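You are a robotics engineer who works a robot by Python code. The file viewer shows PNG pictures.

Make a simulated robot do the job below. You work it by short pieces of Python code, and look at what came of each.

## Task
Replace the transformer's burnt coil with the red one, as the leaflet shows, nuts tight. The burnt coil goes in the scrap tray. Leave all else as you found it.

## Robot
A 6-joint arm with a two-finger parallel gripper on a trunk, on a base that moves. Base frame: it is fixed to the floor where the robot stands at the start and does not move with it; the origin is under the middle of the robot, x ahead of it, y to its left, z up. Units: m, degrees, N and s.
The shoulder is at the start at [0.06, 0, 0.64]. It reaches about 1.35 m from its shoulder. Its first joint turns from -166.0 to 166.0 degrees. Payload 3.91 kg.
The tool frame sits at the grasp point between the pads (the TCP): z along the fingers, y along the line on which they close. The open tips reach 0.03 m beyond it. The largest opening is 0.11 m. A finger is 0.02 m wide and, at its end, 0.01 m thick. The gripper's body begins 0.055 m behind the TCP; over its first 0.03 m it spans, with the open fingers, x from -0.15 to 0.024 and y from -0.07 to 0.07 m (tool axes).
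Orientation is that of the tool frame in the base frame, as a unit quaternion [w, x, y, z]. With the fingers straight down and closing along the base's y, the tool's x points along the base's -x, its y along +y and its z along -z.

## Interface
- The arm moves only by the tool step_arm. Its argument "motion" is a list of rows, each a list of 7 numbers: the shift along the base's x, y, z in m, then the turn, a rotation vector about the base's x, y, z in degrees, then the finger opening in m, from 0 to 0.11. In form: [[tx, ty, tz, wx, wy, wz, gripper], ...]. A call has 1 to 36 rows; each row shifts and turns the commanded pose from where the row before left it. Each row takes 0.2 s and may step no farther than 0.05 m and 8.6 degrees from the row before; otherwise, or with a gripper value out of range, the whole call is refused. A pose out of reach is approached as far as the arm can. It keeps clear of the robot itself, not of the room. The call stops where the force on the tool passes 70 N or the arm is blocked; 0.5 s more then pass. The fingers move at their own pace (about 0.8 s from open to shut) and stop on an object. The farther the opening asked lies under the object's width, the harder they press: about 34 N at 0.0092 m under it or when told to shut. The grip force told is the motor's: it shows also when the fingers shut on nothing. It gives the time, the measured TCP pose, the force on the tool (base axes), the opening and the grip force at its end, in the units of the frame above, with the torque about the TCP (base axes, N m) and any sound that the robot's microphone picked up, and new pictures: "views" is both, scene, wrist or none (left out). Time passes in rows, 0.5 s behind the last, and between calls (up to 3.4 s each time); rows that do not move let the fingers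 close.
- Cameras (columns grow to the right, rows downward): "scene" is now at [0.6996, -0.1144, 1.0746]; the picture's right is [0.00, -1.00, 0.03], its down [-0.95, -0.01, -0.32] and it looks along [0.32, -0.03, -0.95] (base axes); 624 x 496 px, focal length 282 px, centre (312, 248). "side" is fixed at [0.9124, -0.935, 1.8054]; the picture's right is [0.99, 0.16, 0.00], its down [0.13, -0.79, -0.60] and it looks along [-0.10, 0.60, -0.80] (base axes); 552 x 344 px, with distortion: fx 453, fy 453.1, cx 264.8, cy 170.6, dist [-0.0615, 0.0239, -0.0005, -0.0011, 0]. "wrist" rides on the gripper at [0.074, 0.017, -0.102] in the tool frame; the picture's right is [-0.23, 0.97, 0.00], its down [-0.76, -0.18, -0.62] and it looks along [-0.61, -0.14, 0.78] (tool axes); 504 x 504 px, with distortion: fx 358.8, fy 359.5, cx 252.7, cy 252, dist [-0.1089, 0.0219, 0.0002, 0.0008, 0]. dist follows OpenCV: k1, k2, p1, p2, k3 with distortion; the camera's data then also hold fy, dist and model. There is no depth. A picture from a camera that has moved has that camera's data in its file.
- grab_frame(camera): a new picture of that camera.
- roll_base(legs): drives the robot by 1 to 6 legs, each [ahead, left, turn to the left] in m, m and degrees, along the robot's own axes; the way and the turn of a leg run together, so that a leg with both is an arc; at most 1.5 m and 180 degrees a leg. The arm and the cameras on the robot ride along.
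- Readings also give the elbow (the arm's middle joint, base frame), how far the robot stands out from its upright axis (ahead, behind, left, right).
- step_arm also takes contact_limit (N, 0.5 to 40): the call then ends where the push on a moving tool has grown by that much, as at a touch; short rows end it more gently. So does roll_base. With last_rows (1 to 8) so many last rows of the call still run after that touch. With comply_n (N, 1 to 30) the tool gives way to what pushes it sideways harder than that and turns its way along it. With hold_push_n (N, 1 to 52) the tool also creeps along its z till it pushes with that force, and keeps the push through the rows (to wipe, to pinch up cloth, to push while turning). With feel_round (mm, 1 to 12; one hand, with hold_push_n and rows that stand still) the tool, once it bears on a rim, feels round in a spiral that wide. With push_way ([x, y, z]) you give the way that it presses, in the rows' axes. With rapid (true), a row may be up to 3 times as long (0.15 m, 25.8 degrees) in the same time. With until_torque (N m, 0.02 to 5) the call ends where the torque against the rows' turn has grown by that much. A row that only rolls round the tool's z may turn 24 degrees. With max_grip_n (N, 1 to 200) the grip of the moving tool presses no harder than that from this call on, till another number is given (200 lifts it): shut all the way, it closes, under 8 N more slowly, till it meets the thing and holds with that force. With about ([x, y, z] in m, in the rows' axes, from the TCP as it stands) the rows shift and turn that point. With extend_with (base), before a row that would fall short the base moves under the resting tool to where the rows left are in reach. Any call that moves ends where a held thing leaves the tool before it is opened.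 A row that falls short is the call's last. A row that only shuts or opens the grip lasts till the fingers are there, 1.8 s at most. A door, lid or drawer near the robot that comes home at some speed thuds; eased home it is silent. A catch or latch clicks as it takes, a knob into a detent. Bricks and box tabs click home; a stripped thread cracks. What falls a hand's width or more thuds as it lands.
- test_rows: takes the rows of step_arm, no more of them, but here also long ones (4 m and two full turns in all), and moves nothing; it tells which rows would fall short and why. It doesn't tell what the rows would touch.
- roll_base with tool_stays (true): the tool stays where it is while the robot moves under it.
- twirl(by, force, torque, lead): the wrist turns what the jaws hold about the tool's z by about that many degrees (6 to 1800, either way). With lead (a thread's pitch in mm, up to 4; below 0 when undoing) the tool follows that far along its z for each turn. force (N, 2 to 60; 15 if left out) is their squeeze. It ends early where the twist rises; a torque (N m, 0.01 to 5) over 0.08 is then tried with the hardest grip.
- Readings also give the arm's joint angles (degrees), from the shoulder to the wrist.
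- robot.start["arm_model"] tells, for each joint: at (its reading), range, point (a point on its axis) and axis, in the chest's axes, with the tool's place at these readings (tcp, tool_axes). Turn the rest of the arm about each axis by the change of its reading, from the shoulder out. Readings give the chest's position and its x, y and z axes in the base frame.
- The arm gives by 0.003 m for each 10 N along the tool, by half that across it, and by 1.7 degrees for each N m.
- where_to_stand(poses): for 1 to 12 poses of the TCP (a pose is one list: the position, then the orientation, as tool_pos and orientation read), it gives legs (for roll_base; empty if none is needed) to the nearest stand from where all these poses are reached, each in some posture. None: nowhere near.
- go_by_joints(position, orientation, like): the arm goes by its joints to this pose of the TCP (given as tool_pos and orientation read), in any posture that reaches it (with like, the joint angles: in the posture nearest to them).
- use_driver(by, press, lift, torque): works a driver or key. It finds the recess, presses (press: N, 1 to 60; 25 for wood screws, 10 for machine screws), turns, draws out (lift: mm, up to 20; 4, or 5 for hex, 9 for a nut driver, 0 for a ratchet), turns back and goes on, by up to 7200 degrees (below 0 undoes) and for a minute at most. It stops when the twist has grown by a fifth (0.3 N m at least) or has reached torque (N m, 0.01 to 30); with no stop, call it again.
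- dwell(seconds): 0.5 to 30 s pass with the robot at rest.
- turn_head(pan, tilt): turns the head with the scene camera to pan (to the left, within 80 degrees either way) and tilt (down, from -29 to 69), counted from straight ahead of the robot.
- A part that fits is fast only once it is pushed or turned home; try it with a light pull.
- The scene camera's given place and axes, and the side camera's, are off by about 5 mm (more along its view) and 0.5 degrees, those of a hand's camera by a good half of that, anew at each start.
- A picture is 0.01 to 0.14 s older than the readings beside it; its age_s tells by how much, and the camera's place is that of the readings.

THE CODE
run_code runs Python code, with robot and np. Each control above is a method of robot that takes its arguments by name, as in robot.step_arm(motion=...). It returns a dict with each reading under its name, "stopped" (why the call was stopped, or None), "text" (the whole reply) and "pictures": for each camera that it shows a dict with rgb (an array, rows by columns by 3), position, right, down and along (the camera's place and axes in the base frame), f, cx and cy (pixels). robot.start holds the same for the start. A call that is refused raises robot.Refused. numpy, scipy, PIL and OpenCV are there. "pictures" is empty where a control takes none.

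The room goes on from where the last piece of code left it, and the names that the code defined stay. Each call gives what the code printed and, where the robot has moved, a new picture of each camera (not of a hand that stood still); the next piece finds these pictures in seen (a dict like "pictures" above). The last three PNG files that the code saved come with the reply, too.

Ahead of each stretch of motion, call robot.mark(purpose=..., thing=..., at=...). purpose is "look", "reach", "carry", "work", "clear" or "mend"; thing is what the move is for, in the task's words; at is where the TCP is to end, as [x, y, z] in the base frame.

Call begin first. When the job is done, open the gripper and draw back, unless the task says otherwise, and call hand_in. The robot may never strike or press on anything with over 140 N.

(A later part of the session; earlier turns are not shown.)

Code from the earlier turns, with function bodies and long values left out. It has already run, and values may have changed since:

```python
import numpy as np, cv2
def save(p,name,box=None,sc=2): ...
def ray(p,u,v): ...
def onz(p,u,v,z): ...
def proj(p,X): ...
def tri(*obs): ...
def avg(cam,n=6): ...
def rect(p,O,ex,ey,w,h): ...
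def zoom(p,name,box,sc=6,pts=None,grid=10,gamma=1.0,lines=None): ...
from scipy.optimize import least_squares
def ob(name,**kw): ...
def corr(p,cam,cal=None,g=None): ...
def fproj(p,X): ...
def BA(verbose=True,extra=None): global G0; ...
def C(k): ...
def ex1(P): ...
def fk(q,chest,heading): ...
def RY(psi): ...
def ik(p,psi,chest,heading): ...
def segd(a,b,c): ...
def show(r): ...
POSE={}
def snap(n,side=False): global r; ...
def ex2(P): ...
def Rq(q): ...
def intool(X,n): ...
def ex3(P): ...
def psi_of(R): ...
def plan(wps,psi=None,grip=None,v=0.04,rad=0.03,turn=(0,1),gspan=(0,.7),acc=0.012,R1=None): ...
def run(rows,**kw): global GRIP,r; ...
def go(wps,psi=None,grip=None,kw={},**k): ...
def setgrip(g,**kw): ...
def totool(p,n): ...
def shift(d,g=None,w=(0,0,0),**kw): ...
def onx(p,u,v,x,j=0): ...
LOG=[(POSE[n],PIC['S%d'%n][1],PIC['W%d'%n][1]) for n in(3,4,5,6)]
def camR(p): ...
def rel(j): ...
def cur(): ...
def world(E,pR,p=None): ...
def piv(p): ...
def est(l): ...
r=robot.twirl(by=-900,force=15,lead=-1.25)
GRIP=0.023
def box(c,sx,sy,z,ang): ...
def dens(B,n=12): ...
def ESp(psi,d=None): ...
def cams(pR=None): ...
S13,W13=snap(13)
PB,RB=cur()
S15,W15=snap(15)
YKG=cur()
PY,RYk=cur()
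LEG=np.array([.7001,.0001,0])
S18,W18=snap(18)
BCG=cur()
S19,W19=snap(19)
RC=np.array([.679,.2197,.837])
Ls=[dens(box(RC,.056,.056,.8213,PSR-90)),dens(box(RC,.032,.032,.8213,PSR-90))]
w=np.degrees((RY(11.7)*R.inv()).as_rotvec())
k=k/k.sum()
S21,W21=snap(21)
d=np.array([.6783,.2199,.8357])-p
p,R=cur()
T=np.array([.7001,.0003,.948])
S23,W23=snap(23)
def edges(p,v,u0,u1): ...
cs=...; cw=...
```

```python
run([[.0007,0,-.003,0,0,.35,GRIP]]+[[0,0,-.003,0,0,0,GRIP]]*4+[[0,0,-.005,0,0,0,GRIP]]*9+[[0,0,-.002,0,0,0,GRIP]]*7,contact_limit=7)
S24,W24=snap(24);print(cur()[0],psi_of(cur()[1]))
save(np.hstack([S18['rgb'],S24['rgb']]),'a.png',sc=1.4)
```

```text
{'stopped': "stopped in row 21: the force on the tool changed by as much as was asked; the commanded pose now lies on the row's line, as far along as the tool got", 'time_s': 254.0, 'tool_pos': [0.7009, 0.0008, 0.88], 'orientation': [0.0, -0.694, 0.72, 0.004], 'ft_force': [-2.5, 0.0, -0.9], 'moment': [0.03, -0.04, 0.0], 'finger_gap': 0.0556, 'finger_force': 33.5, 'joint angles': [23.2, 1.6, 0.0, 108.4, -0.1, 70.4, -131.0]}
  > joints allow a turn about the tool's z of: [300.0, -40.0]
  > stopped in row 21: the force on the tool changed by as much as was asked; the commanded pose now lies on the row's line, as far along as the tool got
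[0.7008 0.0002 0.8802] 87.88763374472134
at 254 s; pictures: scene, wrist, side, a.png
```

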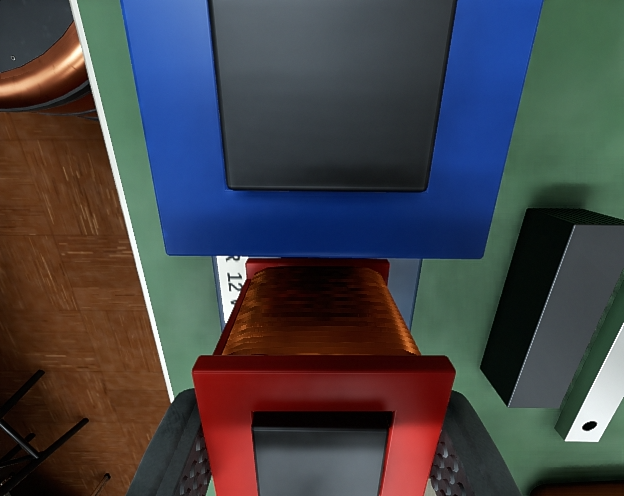

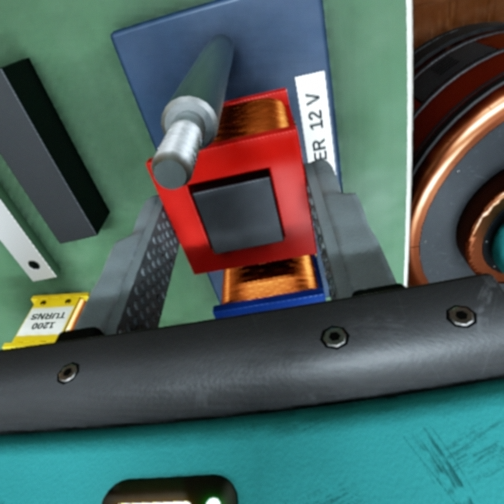

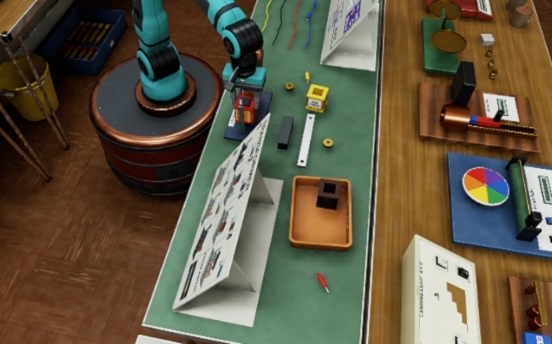

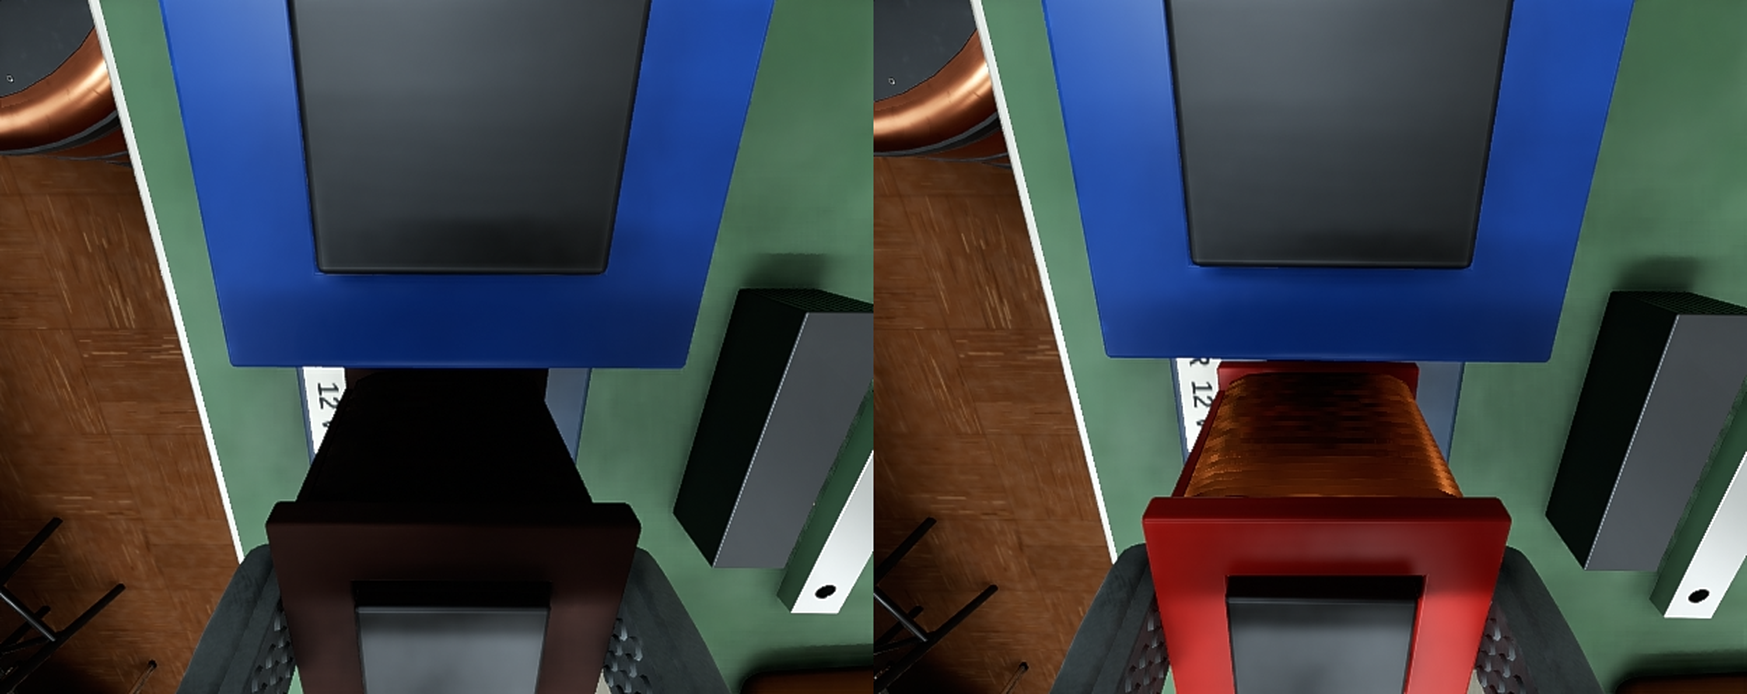

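```python
robot.mark(purpose='clear',thing='red coil',at=(cur()[0]+[0,0,.04]).tolist())
setgrip(0.07)
robot.mark(purpose='reach',thing='yoke',at=PY.tolist())
p,R=cur()
go([p+[0,0,.07],PY+[0,0,.135],PY+[0,0,.022]],R1=RYk,grip=.044,gspan=(.3,.7),rad=[.04,.06],acc=.008)
S25,W25=snap(25);print(cur()[0],psi_of(cur()[1]),PY)
cs,cw=cams()
B=dens(box(PY+[0,-.001,0],.029,.109,PY[2]-.0120,psi_of(RYk)-90))
zoom(S25,'a.png',(180,150,460,496),3,lines=[fproj(cs,B)],gamma=.6,grid=20)
zoom(W25,'b.png',(100,0,400,330),3,lines=[fproj(cw,B)],gamma=.6,grid=20)
```

```text
{'stopped': None, 'time_s': 254.6, 'tool_pos': [0.7008, 0.0009, 0.8797], 'orientation': [0.0, -0.694, 0.72, 0.006], 'ft_force': [-0.7, 0.1, -0.1], 'moment': [0.0, 0.01, 0.0], 'finger_gap': 0.0696, 'finger_force': 0.1, 'joint angles': [23.2, 1.6, 0.0, 108.4, 0.0, 70.4, -131.0]}
  > mean force: [-1.05, 0.02, -0.45]
  > joints allow a turn about the tool's z of: [300.0, -40.0]
{'stopped': None, 'time_s': 257.8, 'tool_pos': [0.8257, -0.0187, 0.8269], 'orientation': [-0.002, -0.694, 0.72, -0.003], 'ft_force': [-0.3, -0.1, 0.4], 'moment': [-0.02, -0.02, -0.01], 'finger_gap': 0.0446, 'finger_force': 0.1, 'joint angles': [17.3, 12.6, 0.0, 100.5, -0.4, 66.3, -125.0]}
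  > joints allow a turn about the tool's z of: [290.0, -40.0]
[ 0.8256 -0.0188  0.8279] 87.90501594568249 [ 0.825  -0.0198  0.8049]
at 258 s; pictures: scene, wrist, side, a.png, b.png
```

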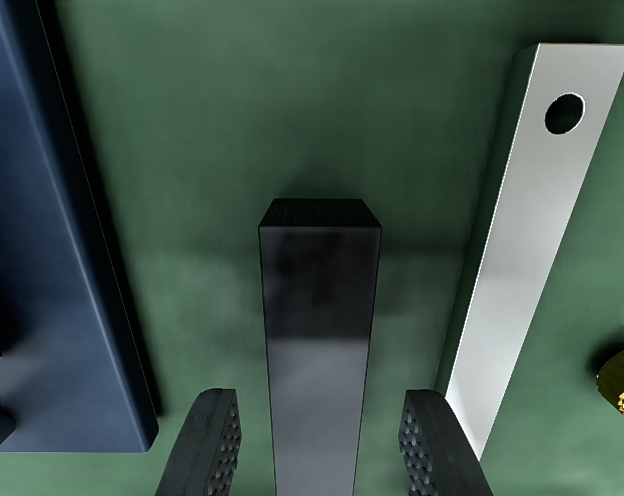

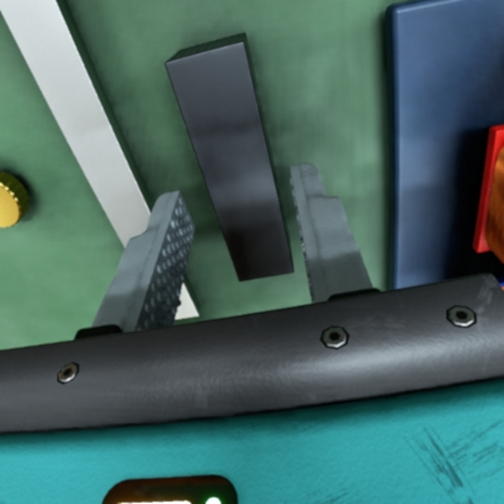

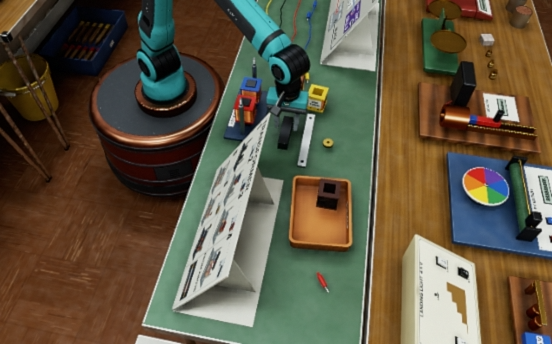

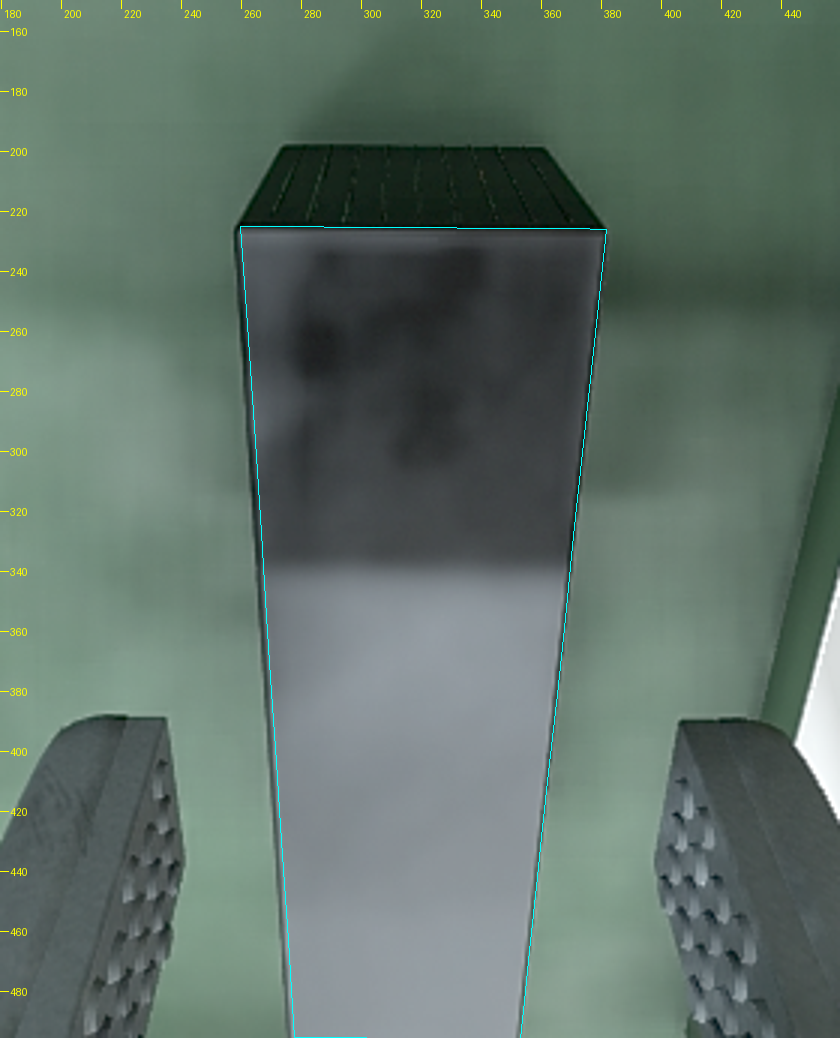

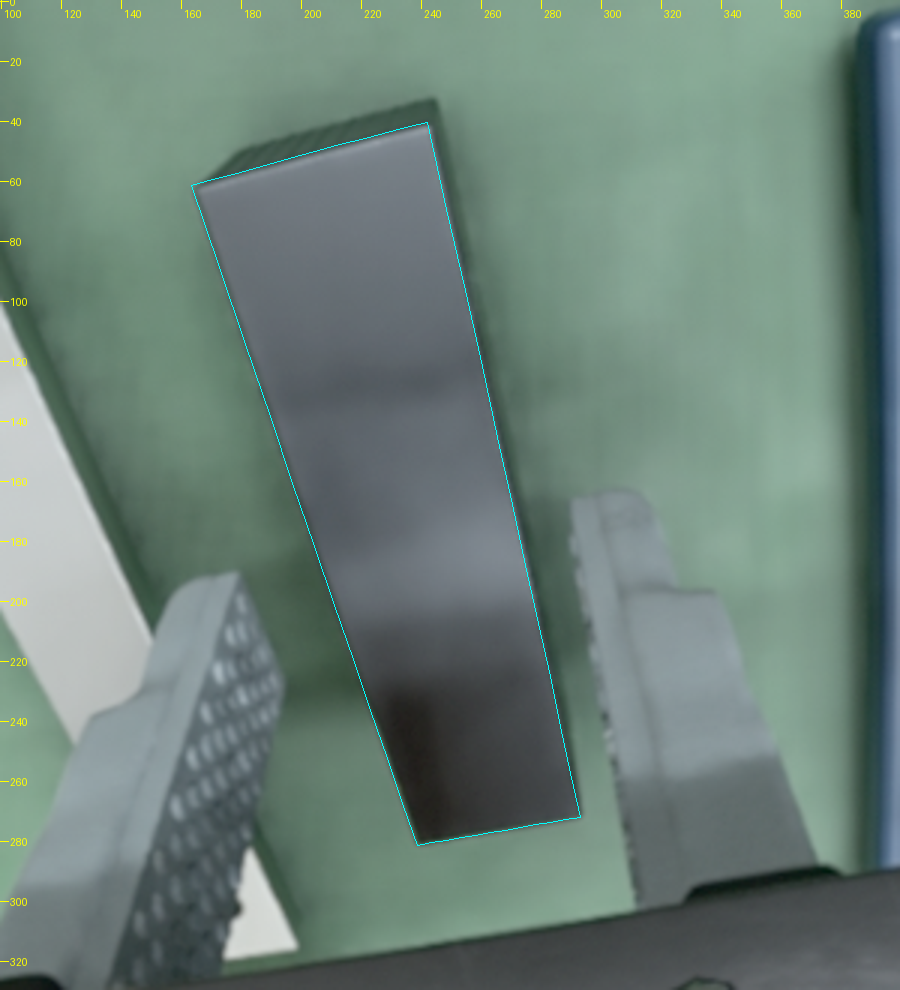

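```python
go([PY+[0,-.0003,0]],R1=RYk,grip=.04,acc=.006)
setgrip(0.015)
S26,W26=snap(26);g=cur();print(g[0],psi_of(g[1]))
robot.mark(purpose='carry',thing='yoke',at=YKG[0].tolist())
T=YKG[0]+(g[0]-PY)*[0,1,1]
go([g[0]+[0,0,.14],T+[.05,-.004,.045],T+[0,0,.04],T+[0,0,.008]],R1=YKG[1]*RYk.inv()*g[1],rad=[.05,.025,.02],acc=.006,v=.035)
S27,W27=snap(27);print(cur()[0],psi_of(cur()[1]),T)
save(np.hstack([S15['rgb'][:,180:460],S27['rgb'][:,180:460]]),'a.png',sc=3)
save((255*(np.hstack([W15['rgb'][:330,100:400],W27['rgb'][:330,100:400]])/255.)**.7).astype(np.uint8),'b.png',sc=3)
```

```text
{'stopped': None, 'time_s': 259.1, 'tool_pos': [0.825, -0.0219, 0.8047], 'orientation': [0.0, -0.692, 0.722, 0.001], 'ft_force': [0.4, 0.6, 0.1], 'moment': [0.0, 0.05, -0.02], 'finger_gap': 0.0415, 'finger_force': 0.0, 'joint angles': [17.6, 13.6, 0.0, 101.8, 0.1, 64.5, -125.0]}
  > joints allow a turn about the tool's z of: [290.0, -40.0]
{'stopped': None, 'time_s': 259.6, 'tool_pos': [0.8246, -0.0218, 0.8043], 'orientation': [0.004, -0.692, 0.722, -0.001], 'ft_force': [0.8, -0.9, 0.8], 'moment': [0.01, 0.08, -0.01], 'finger_gap': 0.0298, 'finger_force': 34.0, 'joint angles': [17.7, 13.5, 0.0, 102.0, 0.4, 64.1, -125.2]}
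  > mean force: [0.72, 0.24, 0.2]
  > joints allow a turn about the tool's z of: [290.0, -40.0]
[ 0.8249 -0.0216  0.8038] 87.47538110091202
{'stopped': None, 'time_s': 263.2, 'tool_pos': [0.7019, 0.0399, 0.9186], 'orientation': [0.001, -0.691, 0.723, -0.003], 'ft_force': [-0.3, -0.6, -7.8], 'moment': [0.02, -0.02, 0.01], 'finger_gap': 0.0298, 'finger_force': 34.0, 'joint angles': [20.3, -2.1, 0.0, 108.3, 0.0, 73.2, -127.6]}
  > joints allow a turn about the tool's z of: [300.0, -40.0]
[0.7017 0.0396 0.9181] 87.39961082041589 [0.7017 0.0393 0.9099]
at 263 s; pictures: scene, wrist, side, a.png, b.png
```

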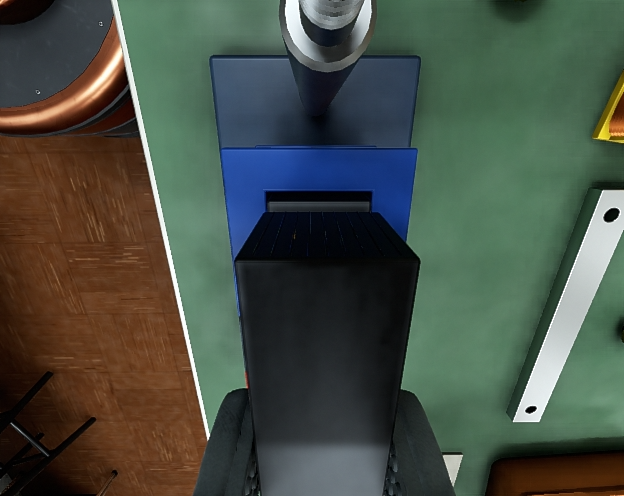

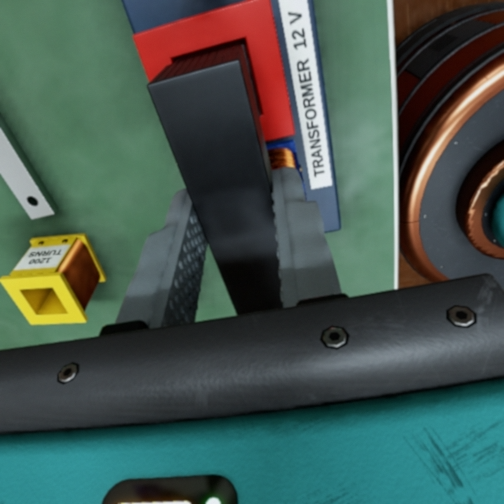

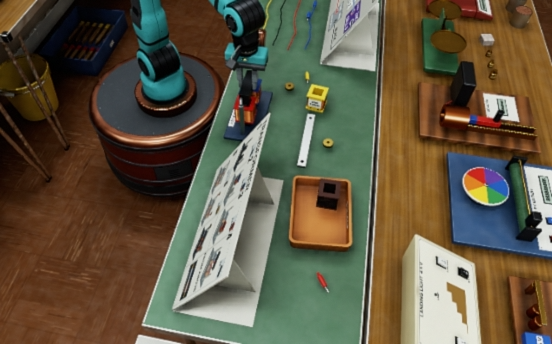

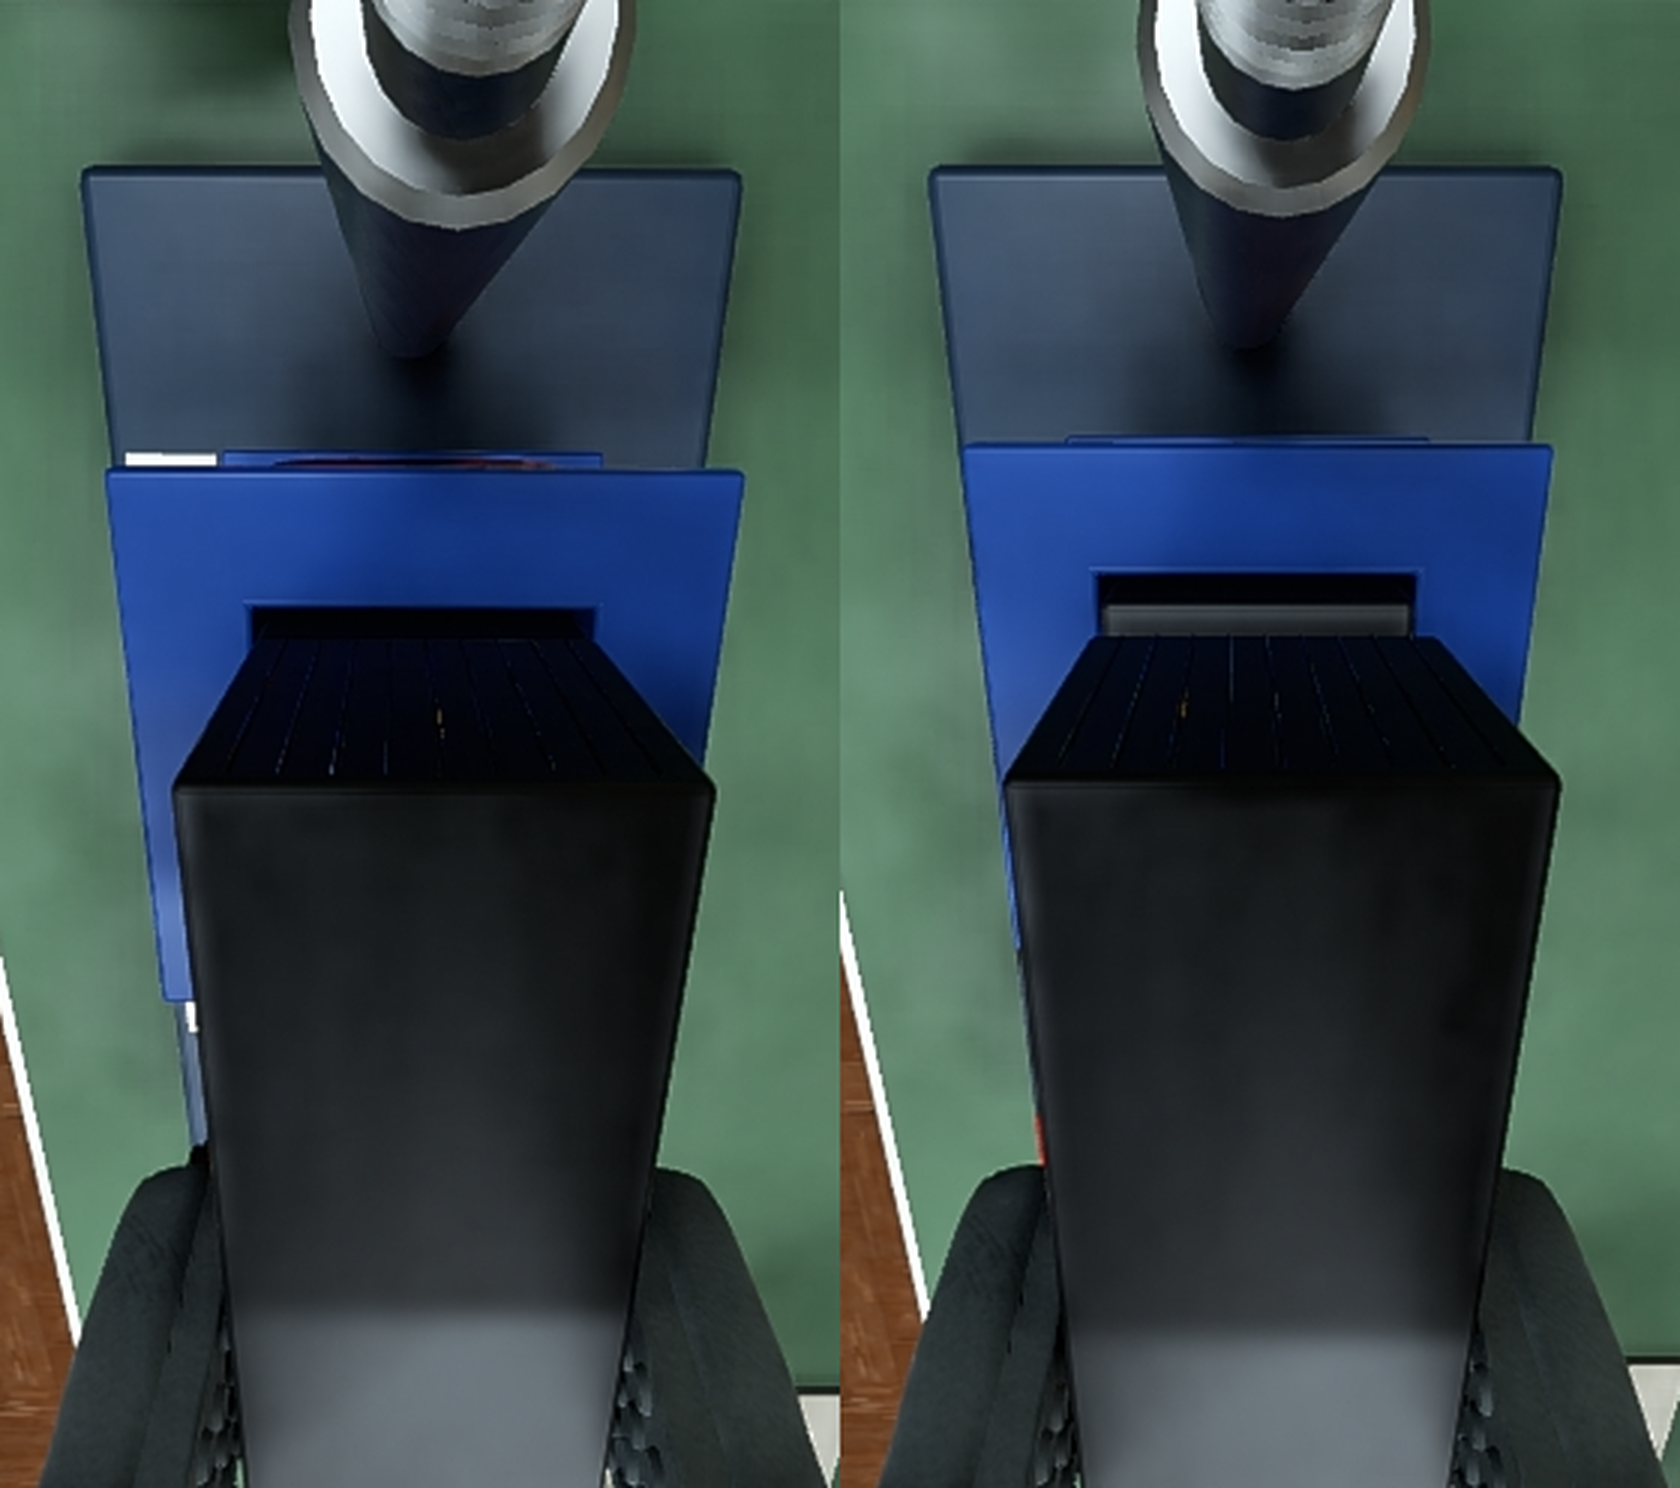

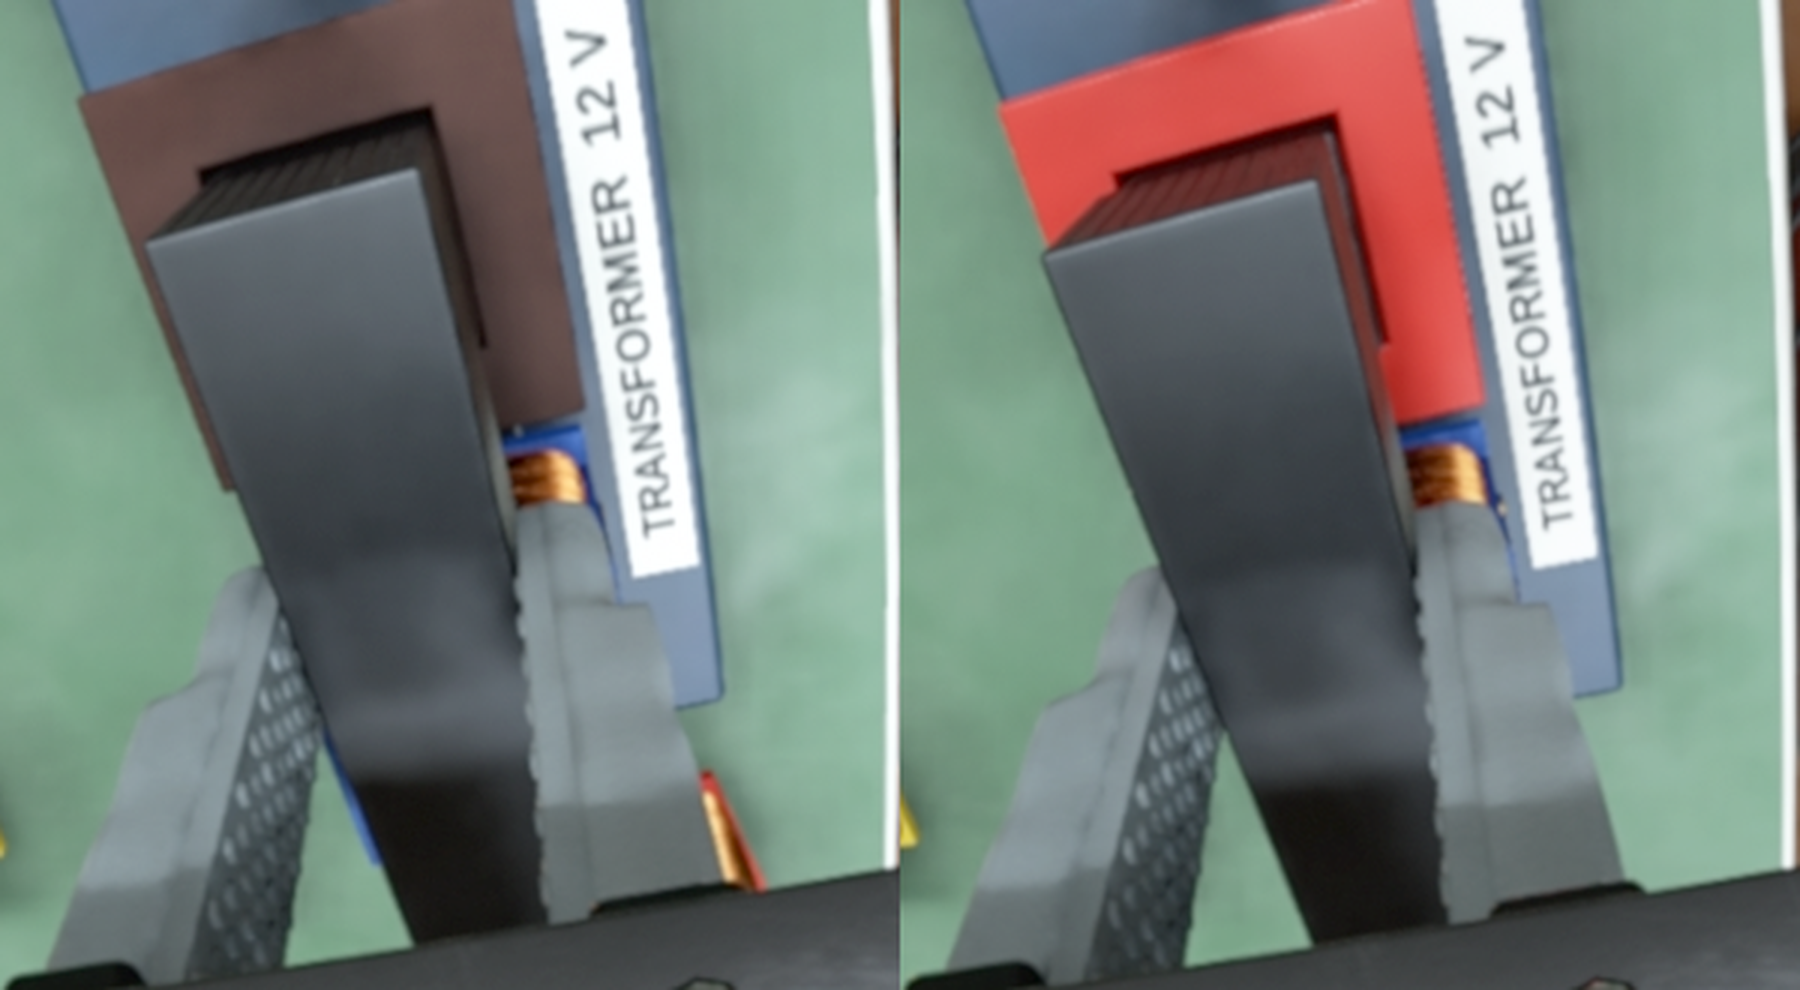

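```python
run([[-.0006,.0007,-.002,0,0,.15,GRIP]]+[[0,0,-.002,0,0,0,GRIP]]*7,contact_limit=8)
S28,W28=snap(28);print(cur()[0],psi_of(cur()[1]))
save(np.hstack([S15['rgb'][100:330,180:460],S28['rgb'][100:330,180:460]]),'a.png',sc=3)
save((255*(np.hstack([W15['rgb'][:200,100:400],W28['rgb'][:200,100:400]])/255.)**.7).astype(np.uint8),'b.png',sc=3)
```

```text
{'stopped': "stopped in row 8: the force on the tool changed by as much as was asked; the commanded pose now lies on the row's line, as far along as the tool got", 'time_s': 265.3, 'tool_pos': [0.7018, 0.0415, 0.9103], 'orientation': [0.002, -0.691, 0.723, -0.001], 'ft_force': [0.5, -1.0, -5.9], 'moment': [-0.13, 0.01, 0.0], 'finger_gap': 0.0298, 'finger_force': 34.1, 'joint angles': [20.2, -1.9, 0.0, 109.0, 0.2, 72.6, -127.6]}
  > joints allow a turn about the tool's z of: [300.0, -40.0]
  > stopped in row 8: the force on the tool changed by as much as was asked; the commanded pose now lies on the row's line, as far along as the tool got
[0.7014 0.0408 0.9098] 87.40219002605838
at 265 s; pictures: scene, wrist, side, a.png, b.png
```

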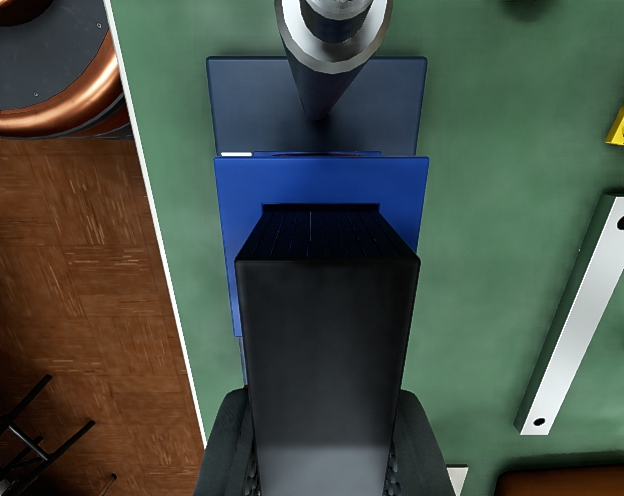

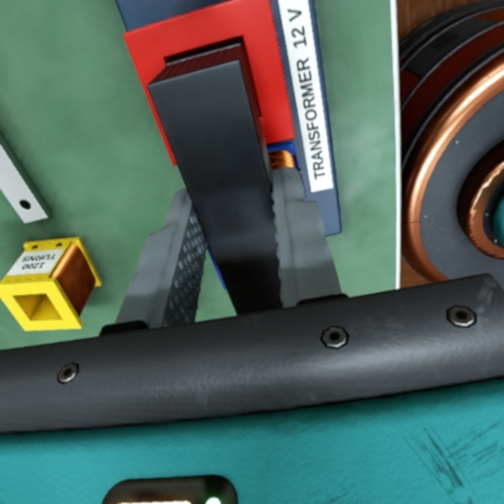

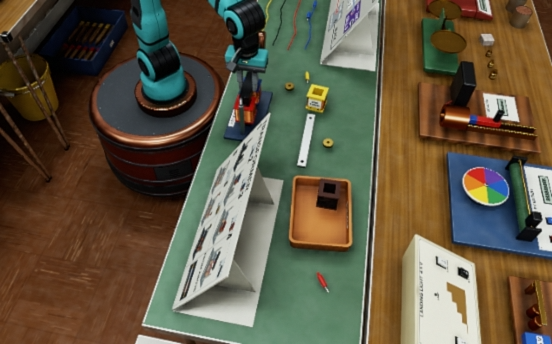

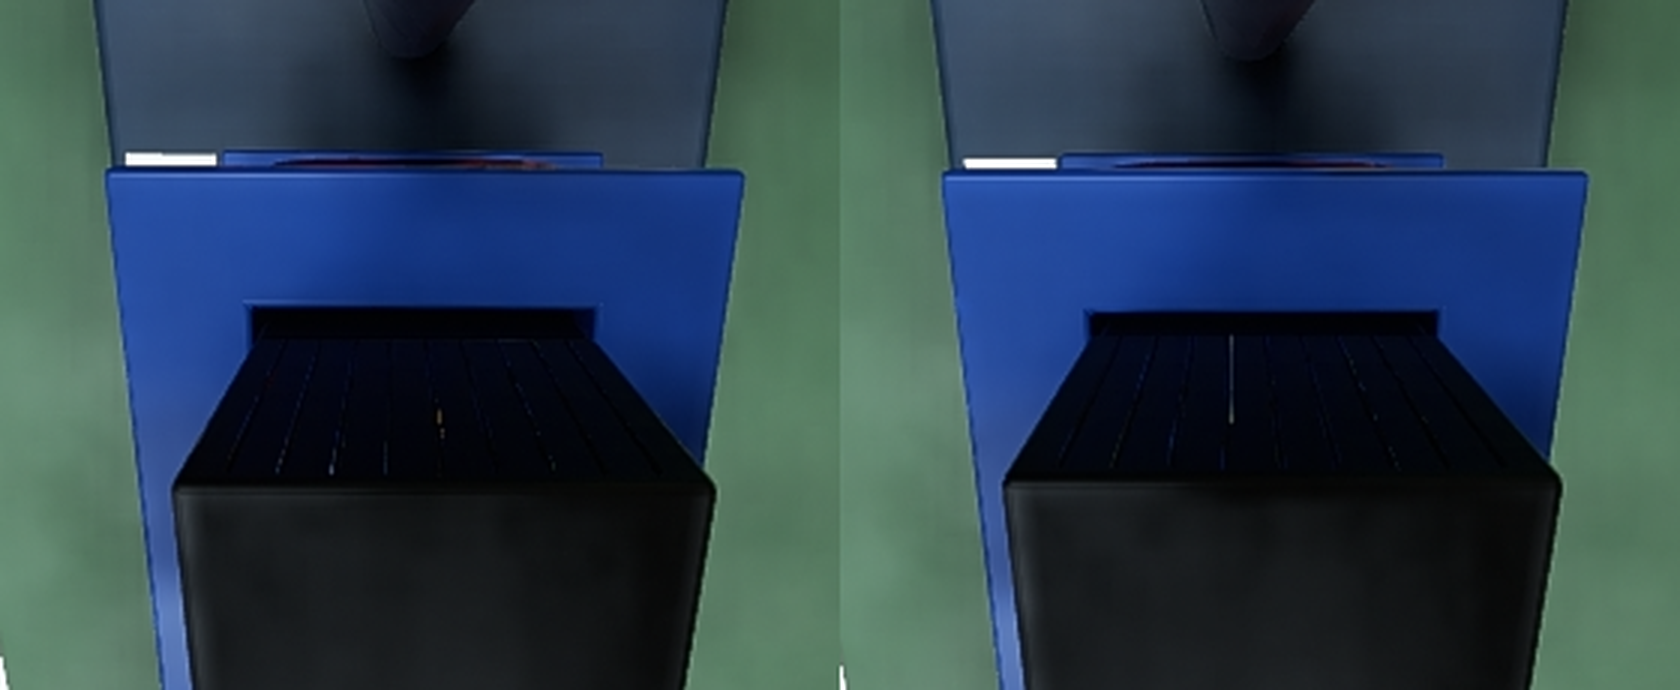

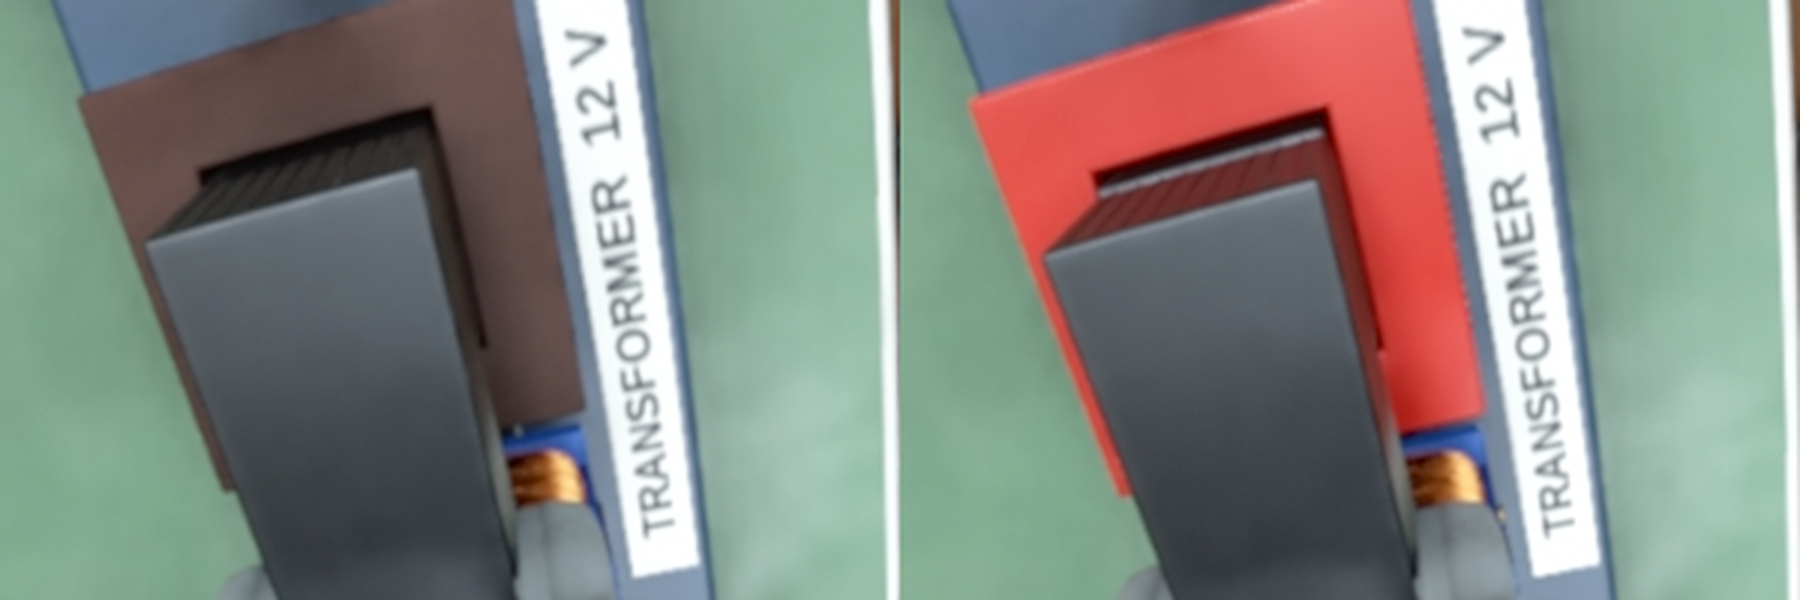

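```python
shift([0,-.0012,-.0003])
robot.mark(purpose='clear',thing='yoke',at=(cur()[0]+[0,0,.04]).tolist())
setgrip(0.044)
S29,W29=snap(29);print(cur()[0],psi_of(cur()[1]))
save((255*(np.hstack([S15['rgb'][150:300,220:430],S29['rgb'][150:300,220:430]])/255.)**.55).astype(np.uint8),'a.png',sc=4)
save((255*(np.hstack([W15['rgb'][:200,100:400],W29['rgb'][:200,100:400]])/255.)**.7).astype(np.uint8),'b.png',sc=3)
```

```text
{'stopped': None, 'time_s': 265.9, 'tool_pos': [0.701, 0.039, 0.9089], 'orientation': [0.001, -0.692, 0.722, -0.001], 'ft_force': [1.7, 0.8, -5.5], 'moment': [0.17, 0.0, -0.03], 'finger_gap': 0.0298, 'finger_force': 34.1, 'joint angles': [20.4, -1.8, 0.0, 109.0, 0.1, 72.6, -127.7]}
  > joints allow a turn about the tool's z of: [300.0, -40.0]
{'stopped': None, 'time_s': 266.4, 'tool_pos': [0.7026, 0.0397, 0.9094], 'orientation': [0.001, -0.691, 0.723, -0.001], 'ft_force': [-0.6, -0.1, -0.6], 'moment': [0.0, -0.01, -0.04], 'finger_gap': 0.0439, 'finger_force': 0.0, 'joint angles': [20.3, -1.8, 0.0, 108.9, 0.1, 72.6, -127.7]}
  > mean force: [-0.13, -0.2, -1.57]
  > joints allow a turn about the tool's z of: [300.0, -40.0]
[0.7015 0.0395 0.9096] 87.37596816973951
at 266 s; pictures: scene, wrist, side, a.png, b.png
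```

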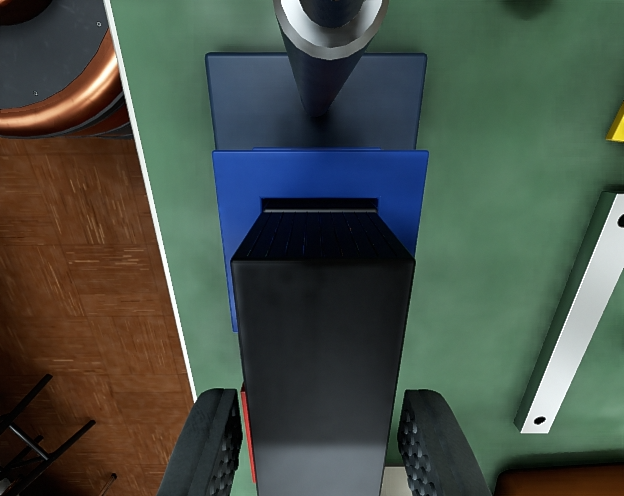

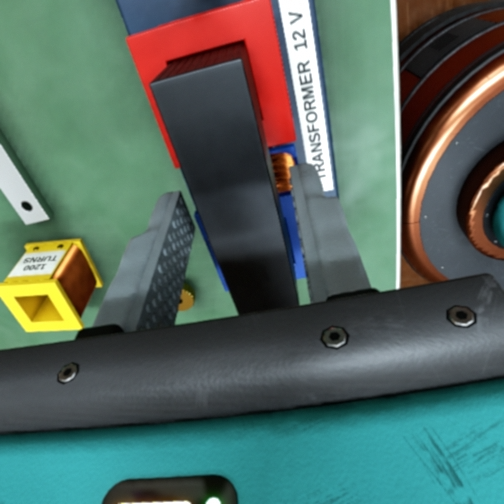

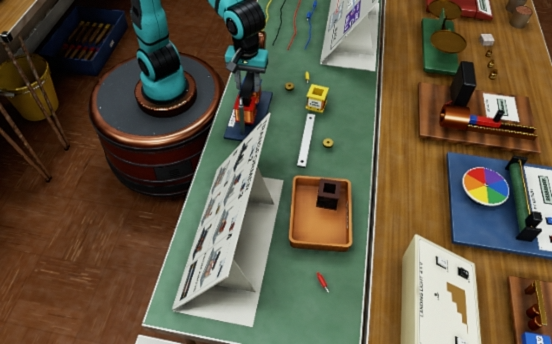

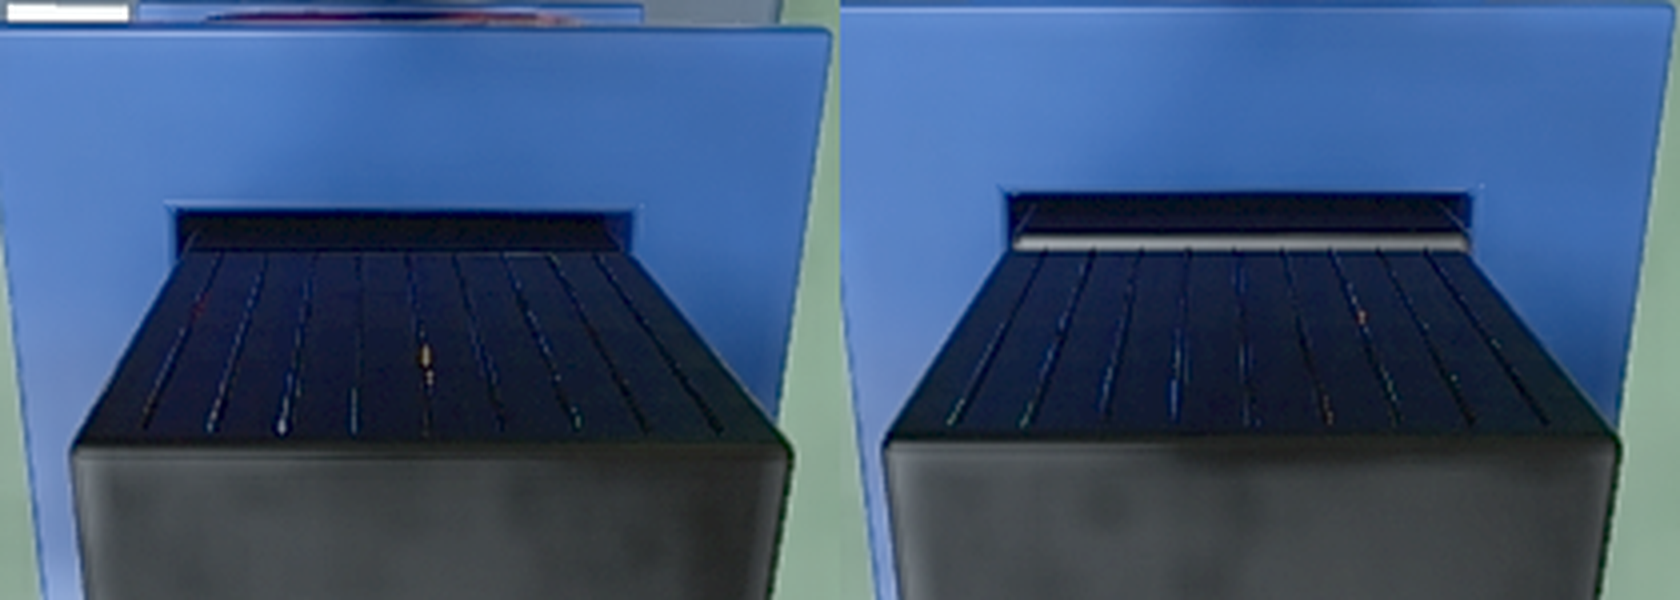

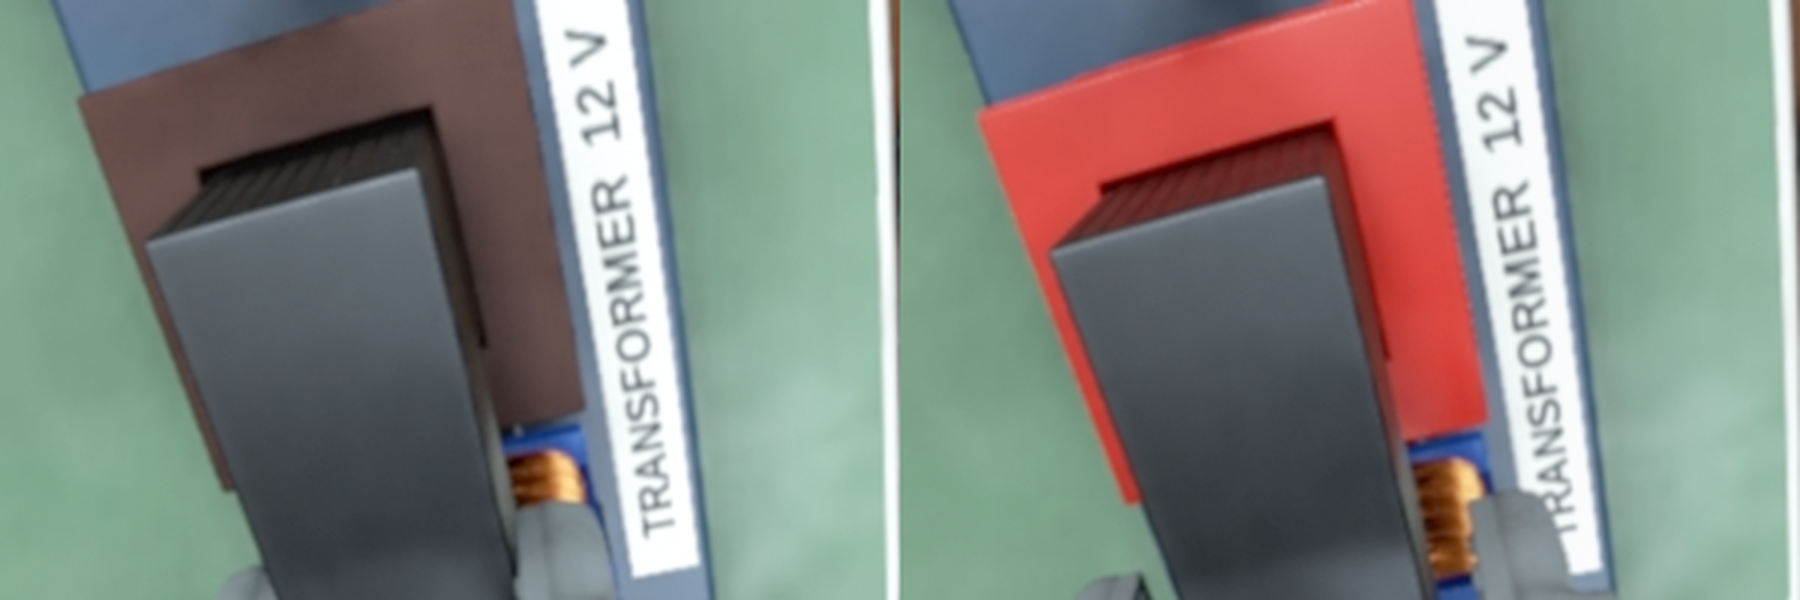

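```python
robot.mark(purpose='reach',thing='clamp bar',at=PB.tolist())
p,R=cur()
go([p+[0,0,.06],PB+[-.01,0,.15],PB+[0,0,.05],PB+[0,0,.012]],R1=RB,grip=.038,gspan=(.3,.7),rad=[.035,.08,.015],acc=.008)
S30,W30=snap(30);print(cur()[0],psi_of(cur()[1]),PB)
# where the bar's left hole was in the hand before
def holefit(p,E,c0,r0=.0049):
    g=cv2.GaussianBlur(p['rgb'].astype('f4').mean(2),(0,0),.8);best=None
    a=np.linspace(0,2*np.pi,48,endpoint=False);U=np.c_[np.cos(a),np.sin(a),0*a]
    def sc(x):
        c=np.array([x[0],x[1],c0[2]]);o=fproj(E,c+U*(x[2]+.0003));i=fproj(E,c+U*(x[2]-.0003));m=o[:,1]>2
        f=lambda q:cv2.remap(g,q[None,:,0].astype('f4'),q[None,:,1].astype('f4'),1)[0]
        return (f(o)-f(i))[m].mean()
    cand=[(c0[0]+i,c0[1]+j,rr) for i in np.arange(-.003,.0031,.0002) for j in np.arange(-.003,.0031,.0002) for rr in(r0-.0004,r0-.0002,r0,r0+.0002)]
    return np.array(max(cand,key=sc))
h13=holefit(S13,ESp(87.7),[-.088,-.001,.0180]);print('hole in hand',h13)
Hexp=PB+RB.apply([h13[0],h13[1],.018]);cs,cw=cams();h=holefit(S30,cs,Hexp);print(Hexp,h)
```

```text
{'stopped': None, 'time_s': 269.9, 'tool_pos': [0.8889, -0.0285, 0.8014], 'orientation': [-0.001, -0.694, 0.72, -0.004], 'ft_force': [-0.3, -0.4, -0.2], 'moment': [0.01, 0.0, 0.01], 'finger_gap': 0.0379, 'finger_force': 0.1, 'joint angles': [15.1, 18.6, 0.0, 94.9, -0.1, 65.9, -122.9]}
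  > joints allow a turn about the tool's z of: [290.0, -50.0]
[ 0.8885 -0.0296  0.8021] 87.9011787653258 [ 0.8888 -0.0305  0.7901]
hole in hand [-0.0874 -0.0002  0.0051]
[0.8926 0.0568 0.7722] [0.8934 0.0564 0.0049]
at 270 s; pictures: scene, wrist, side
```

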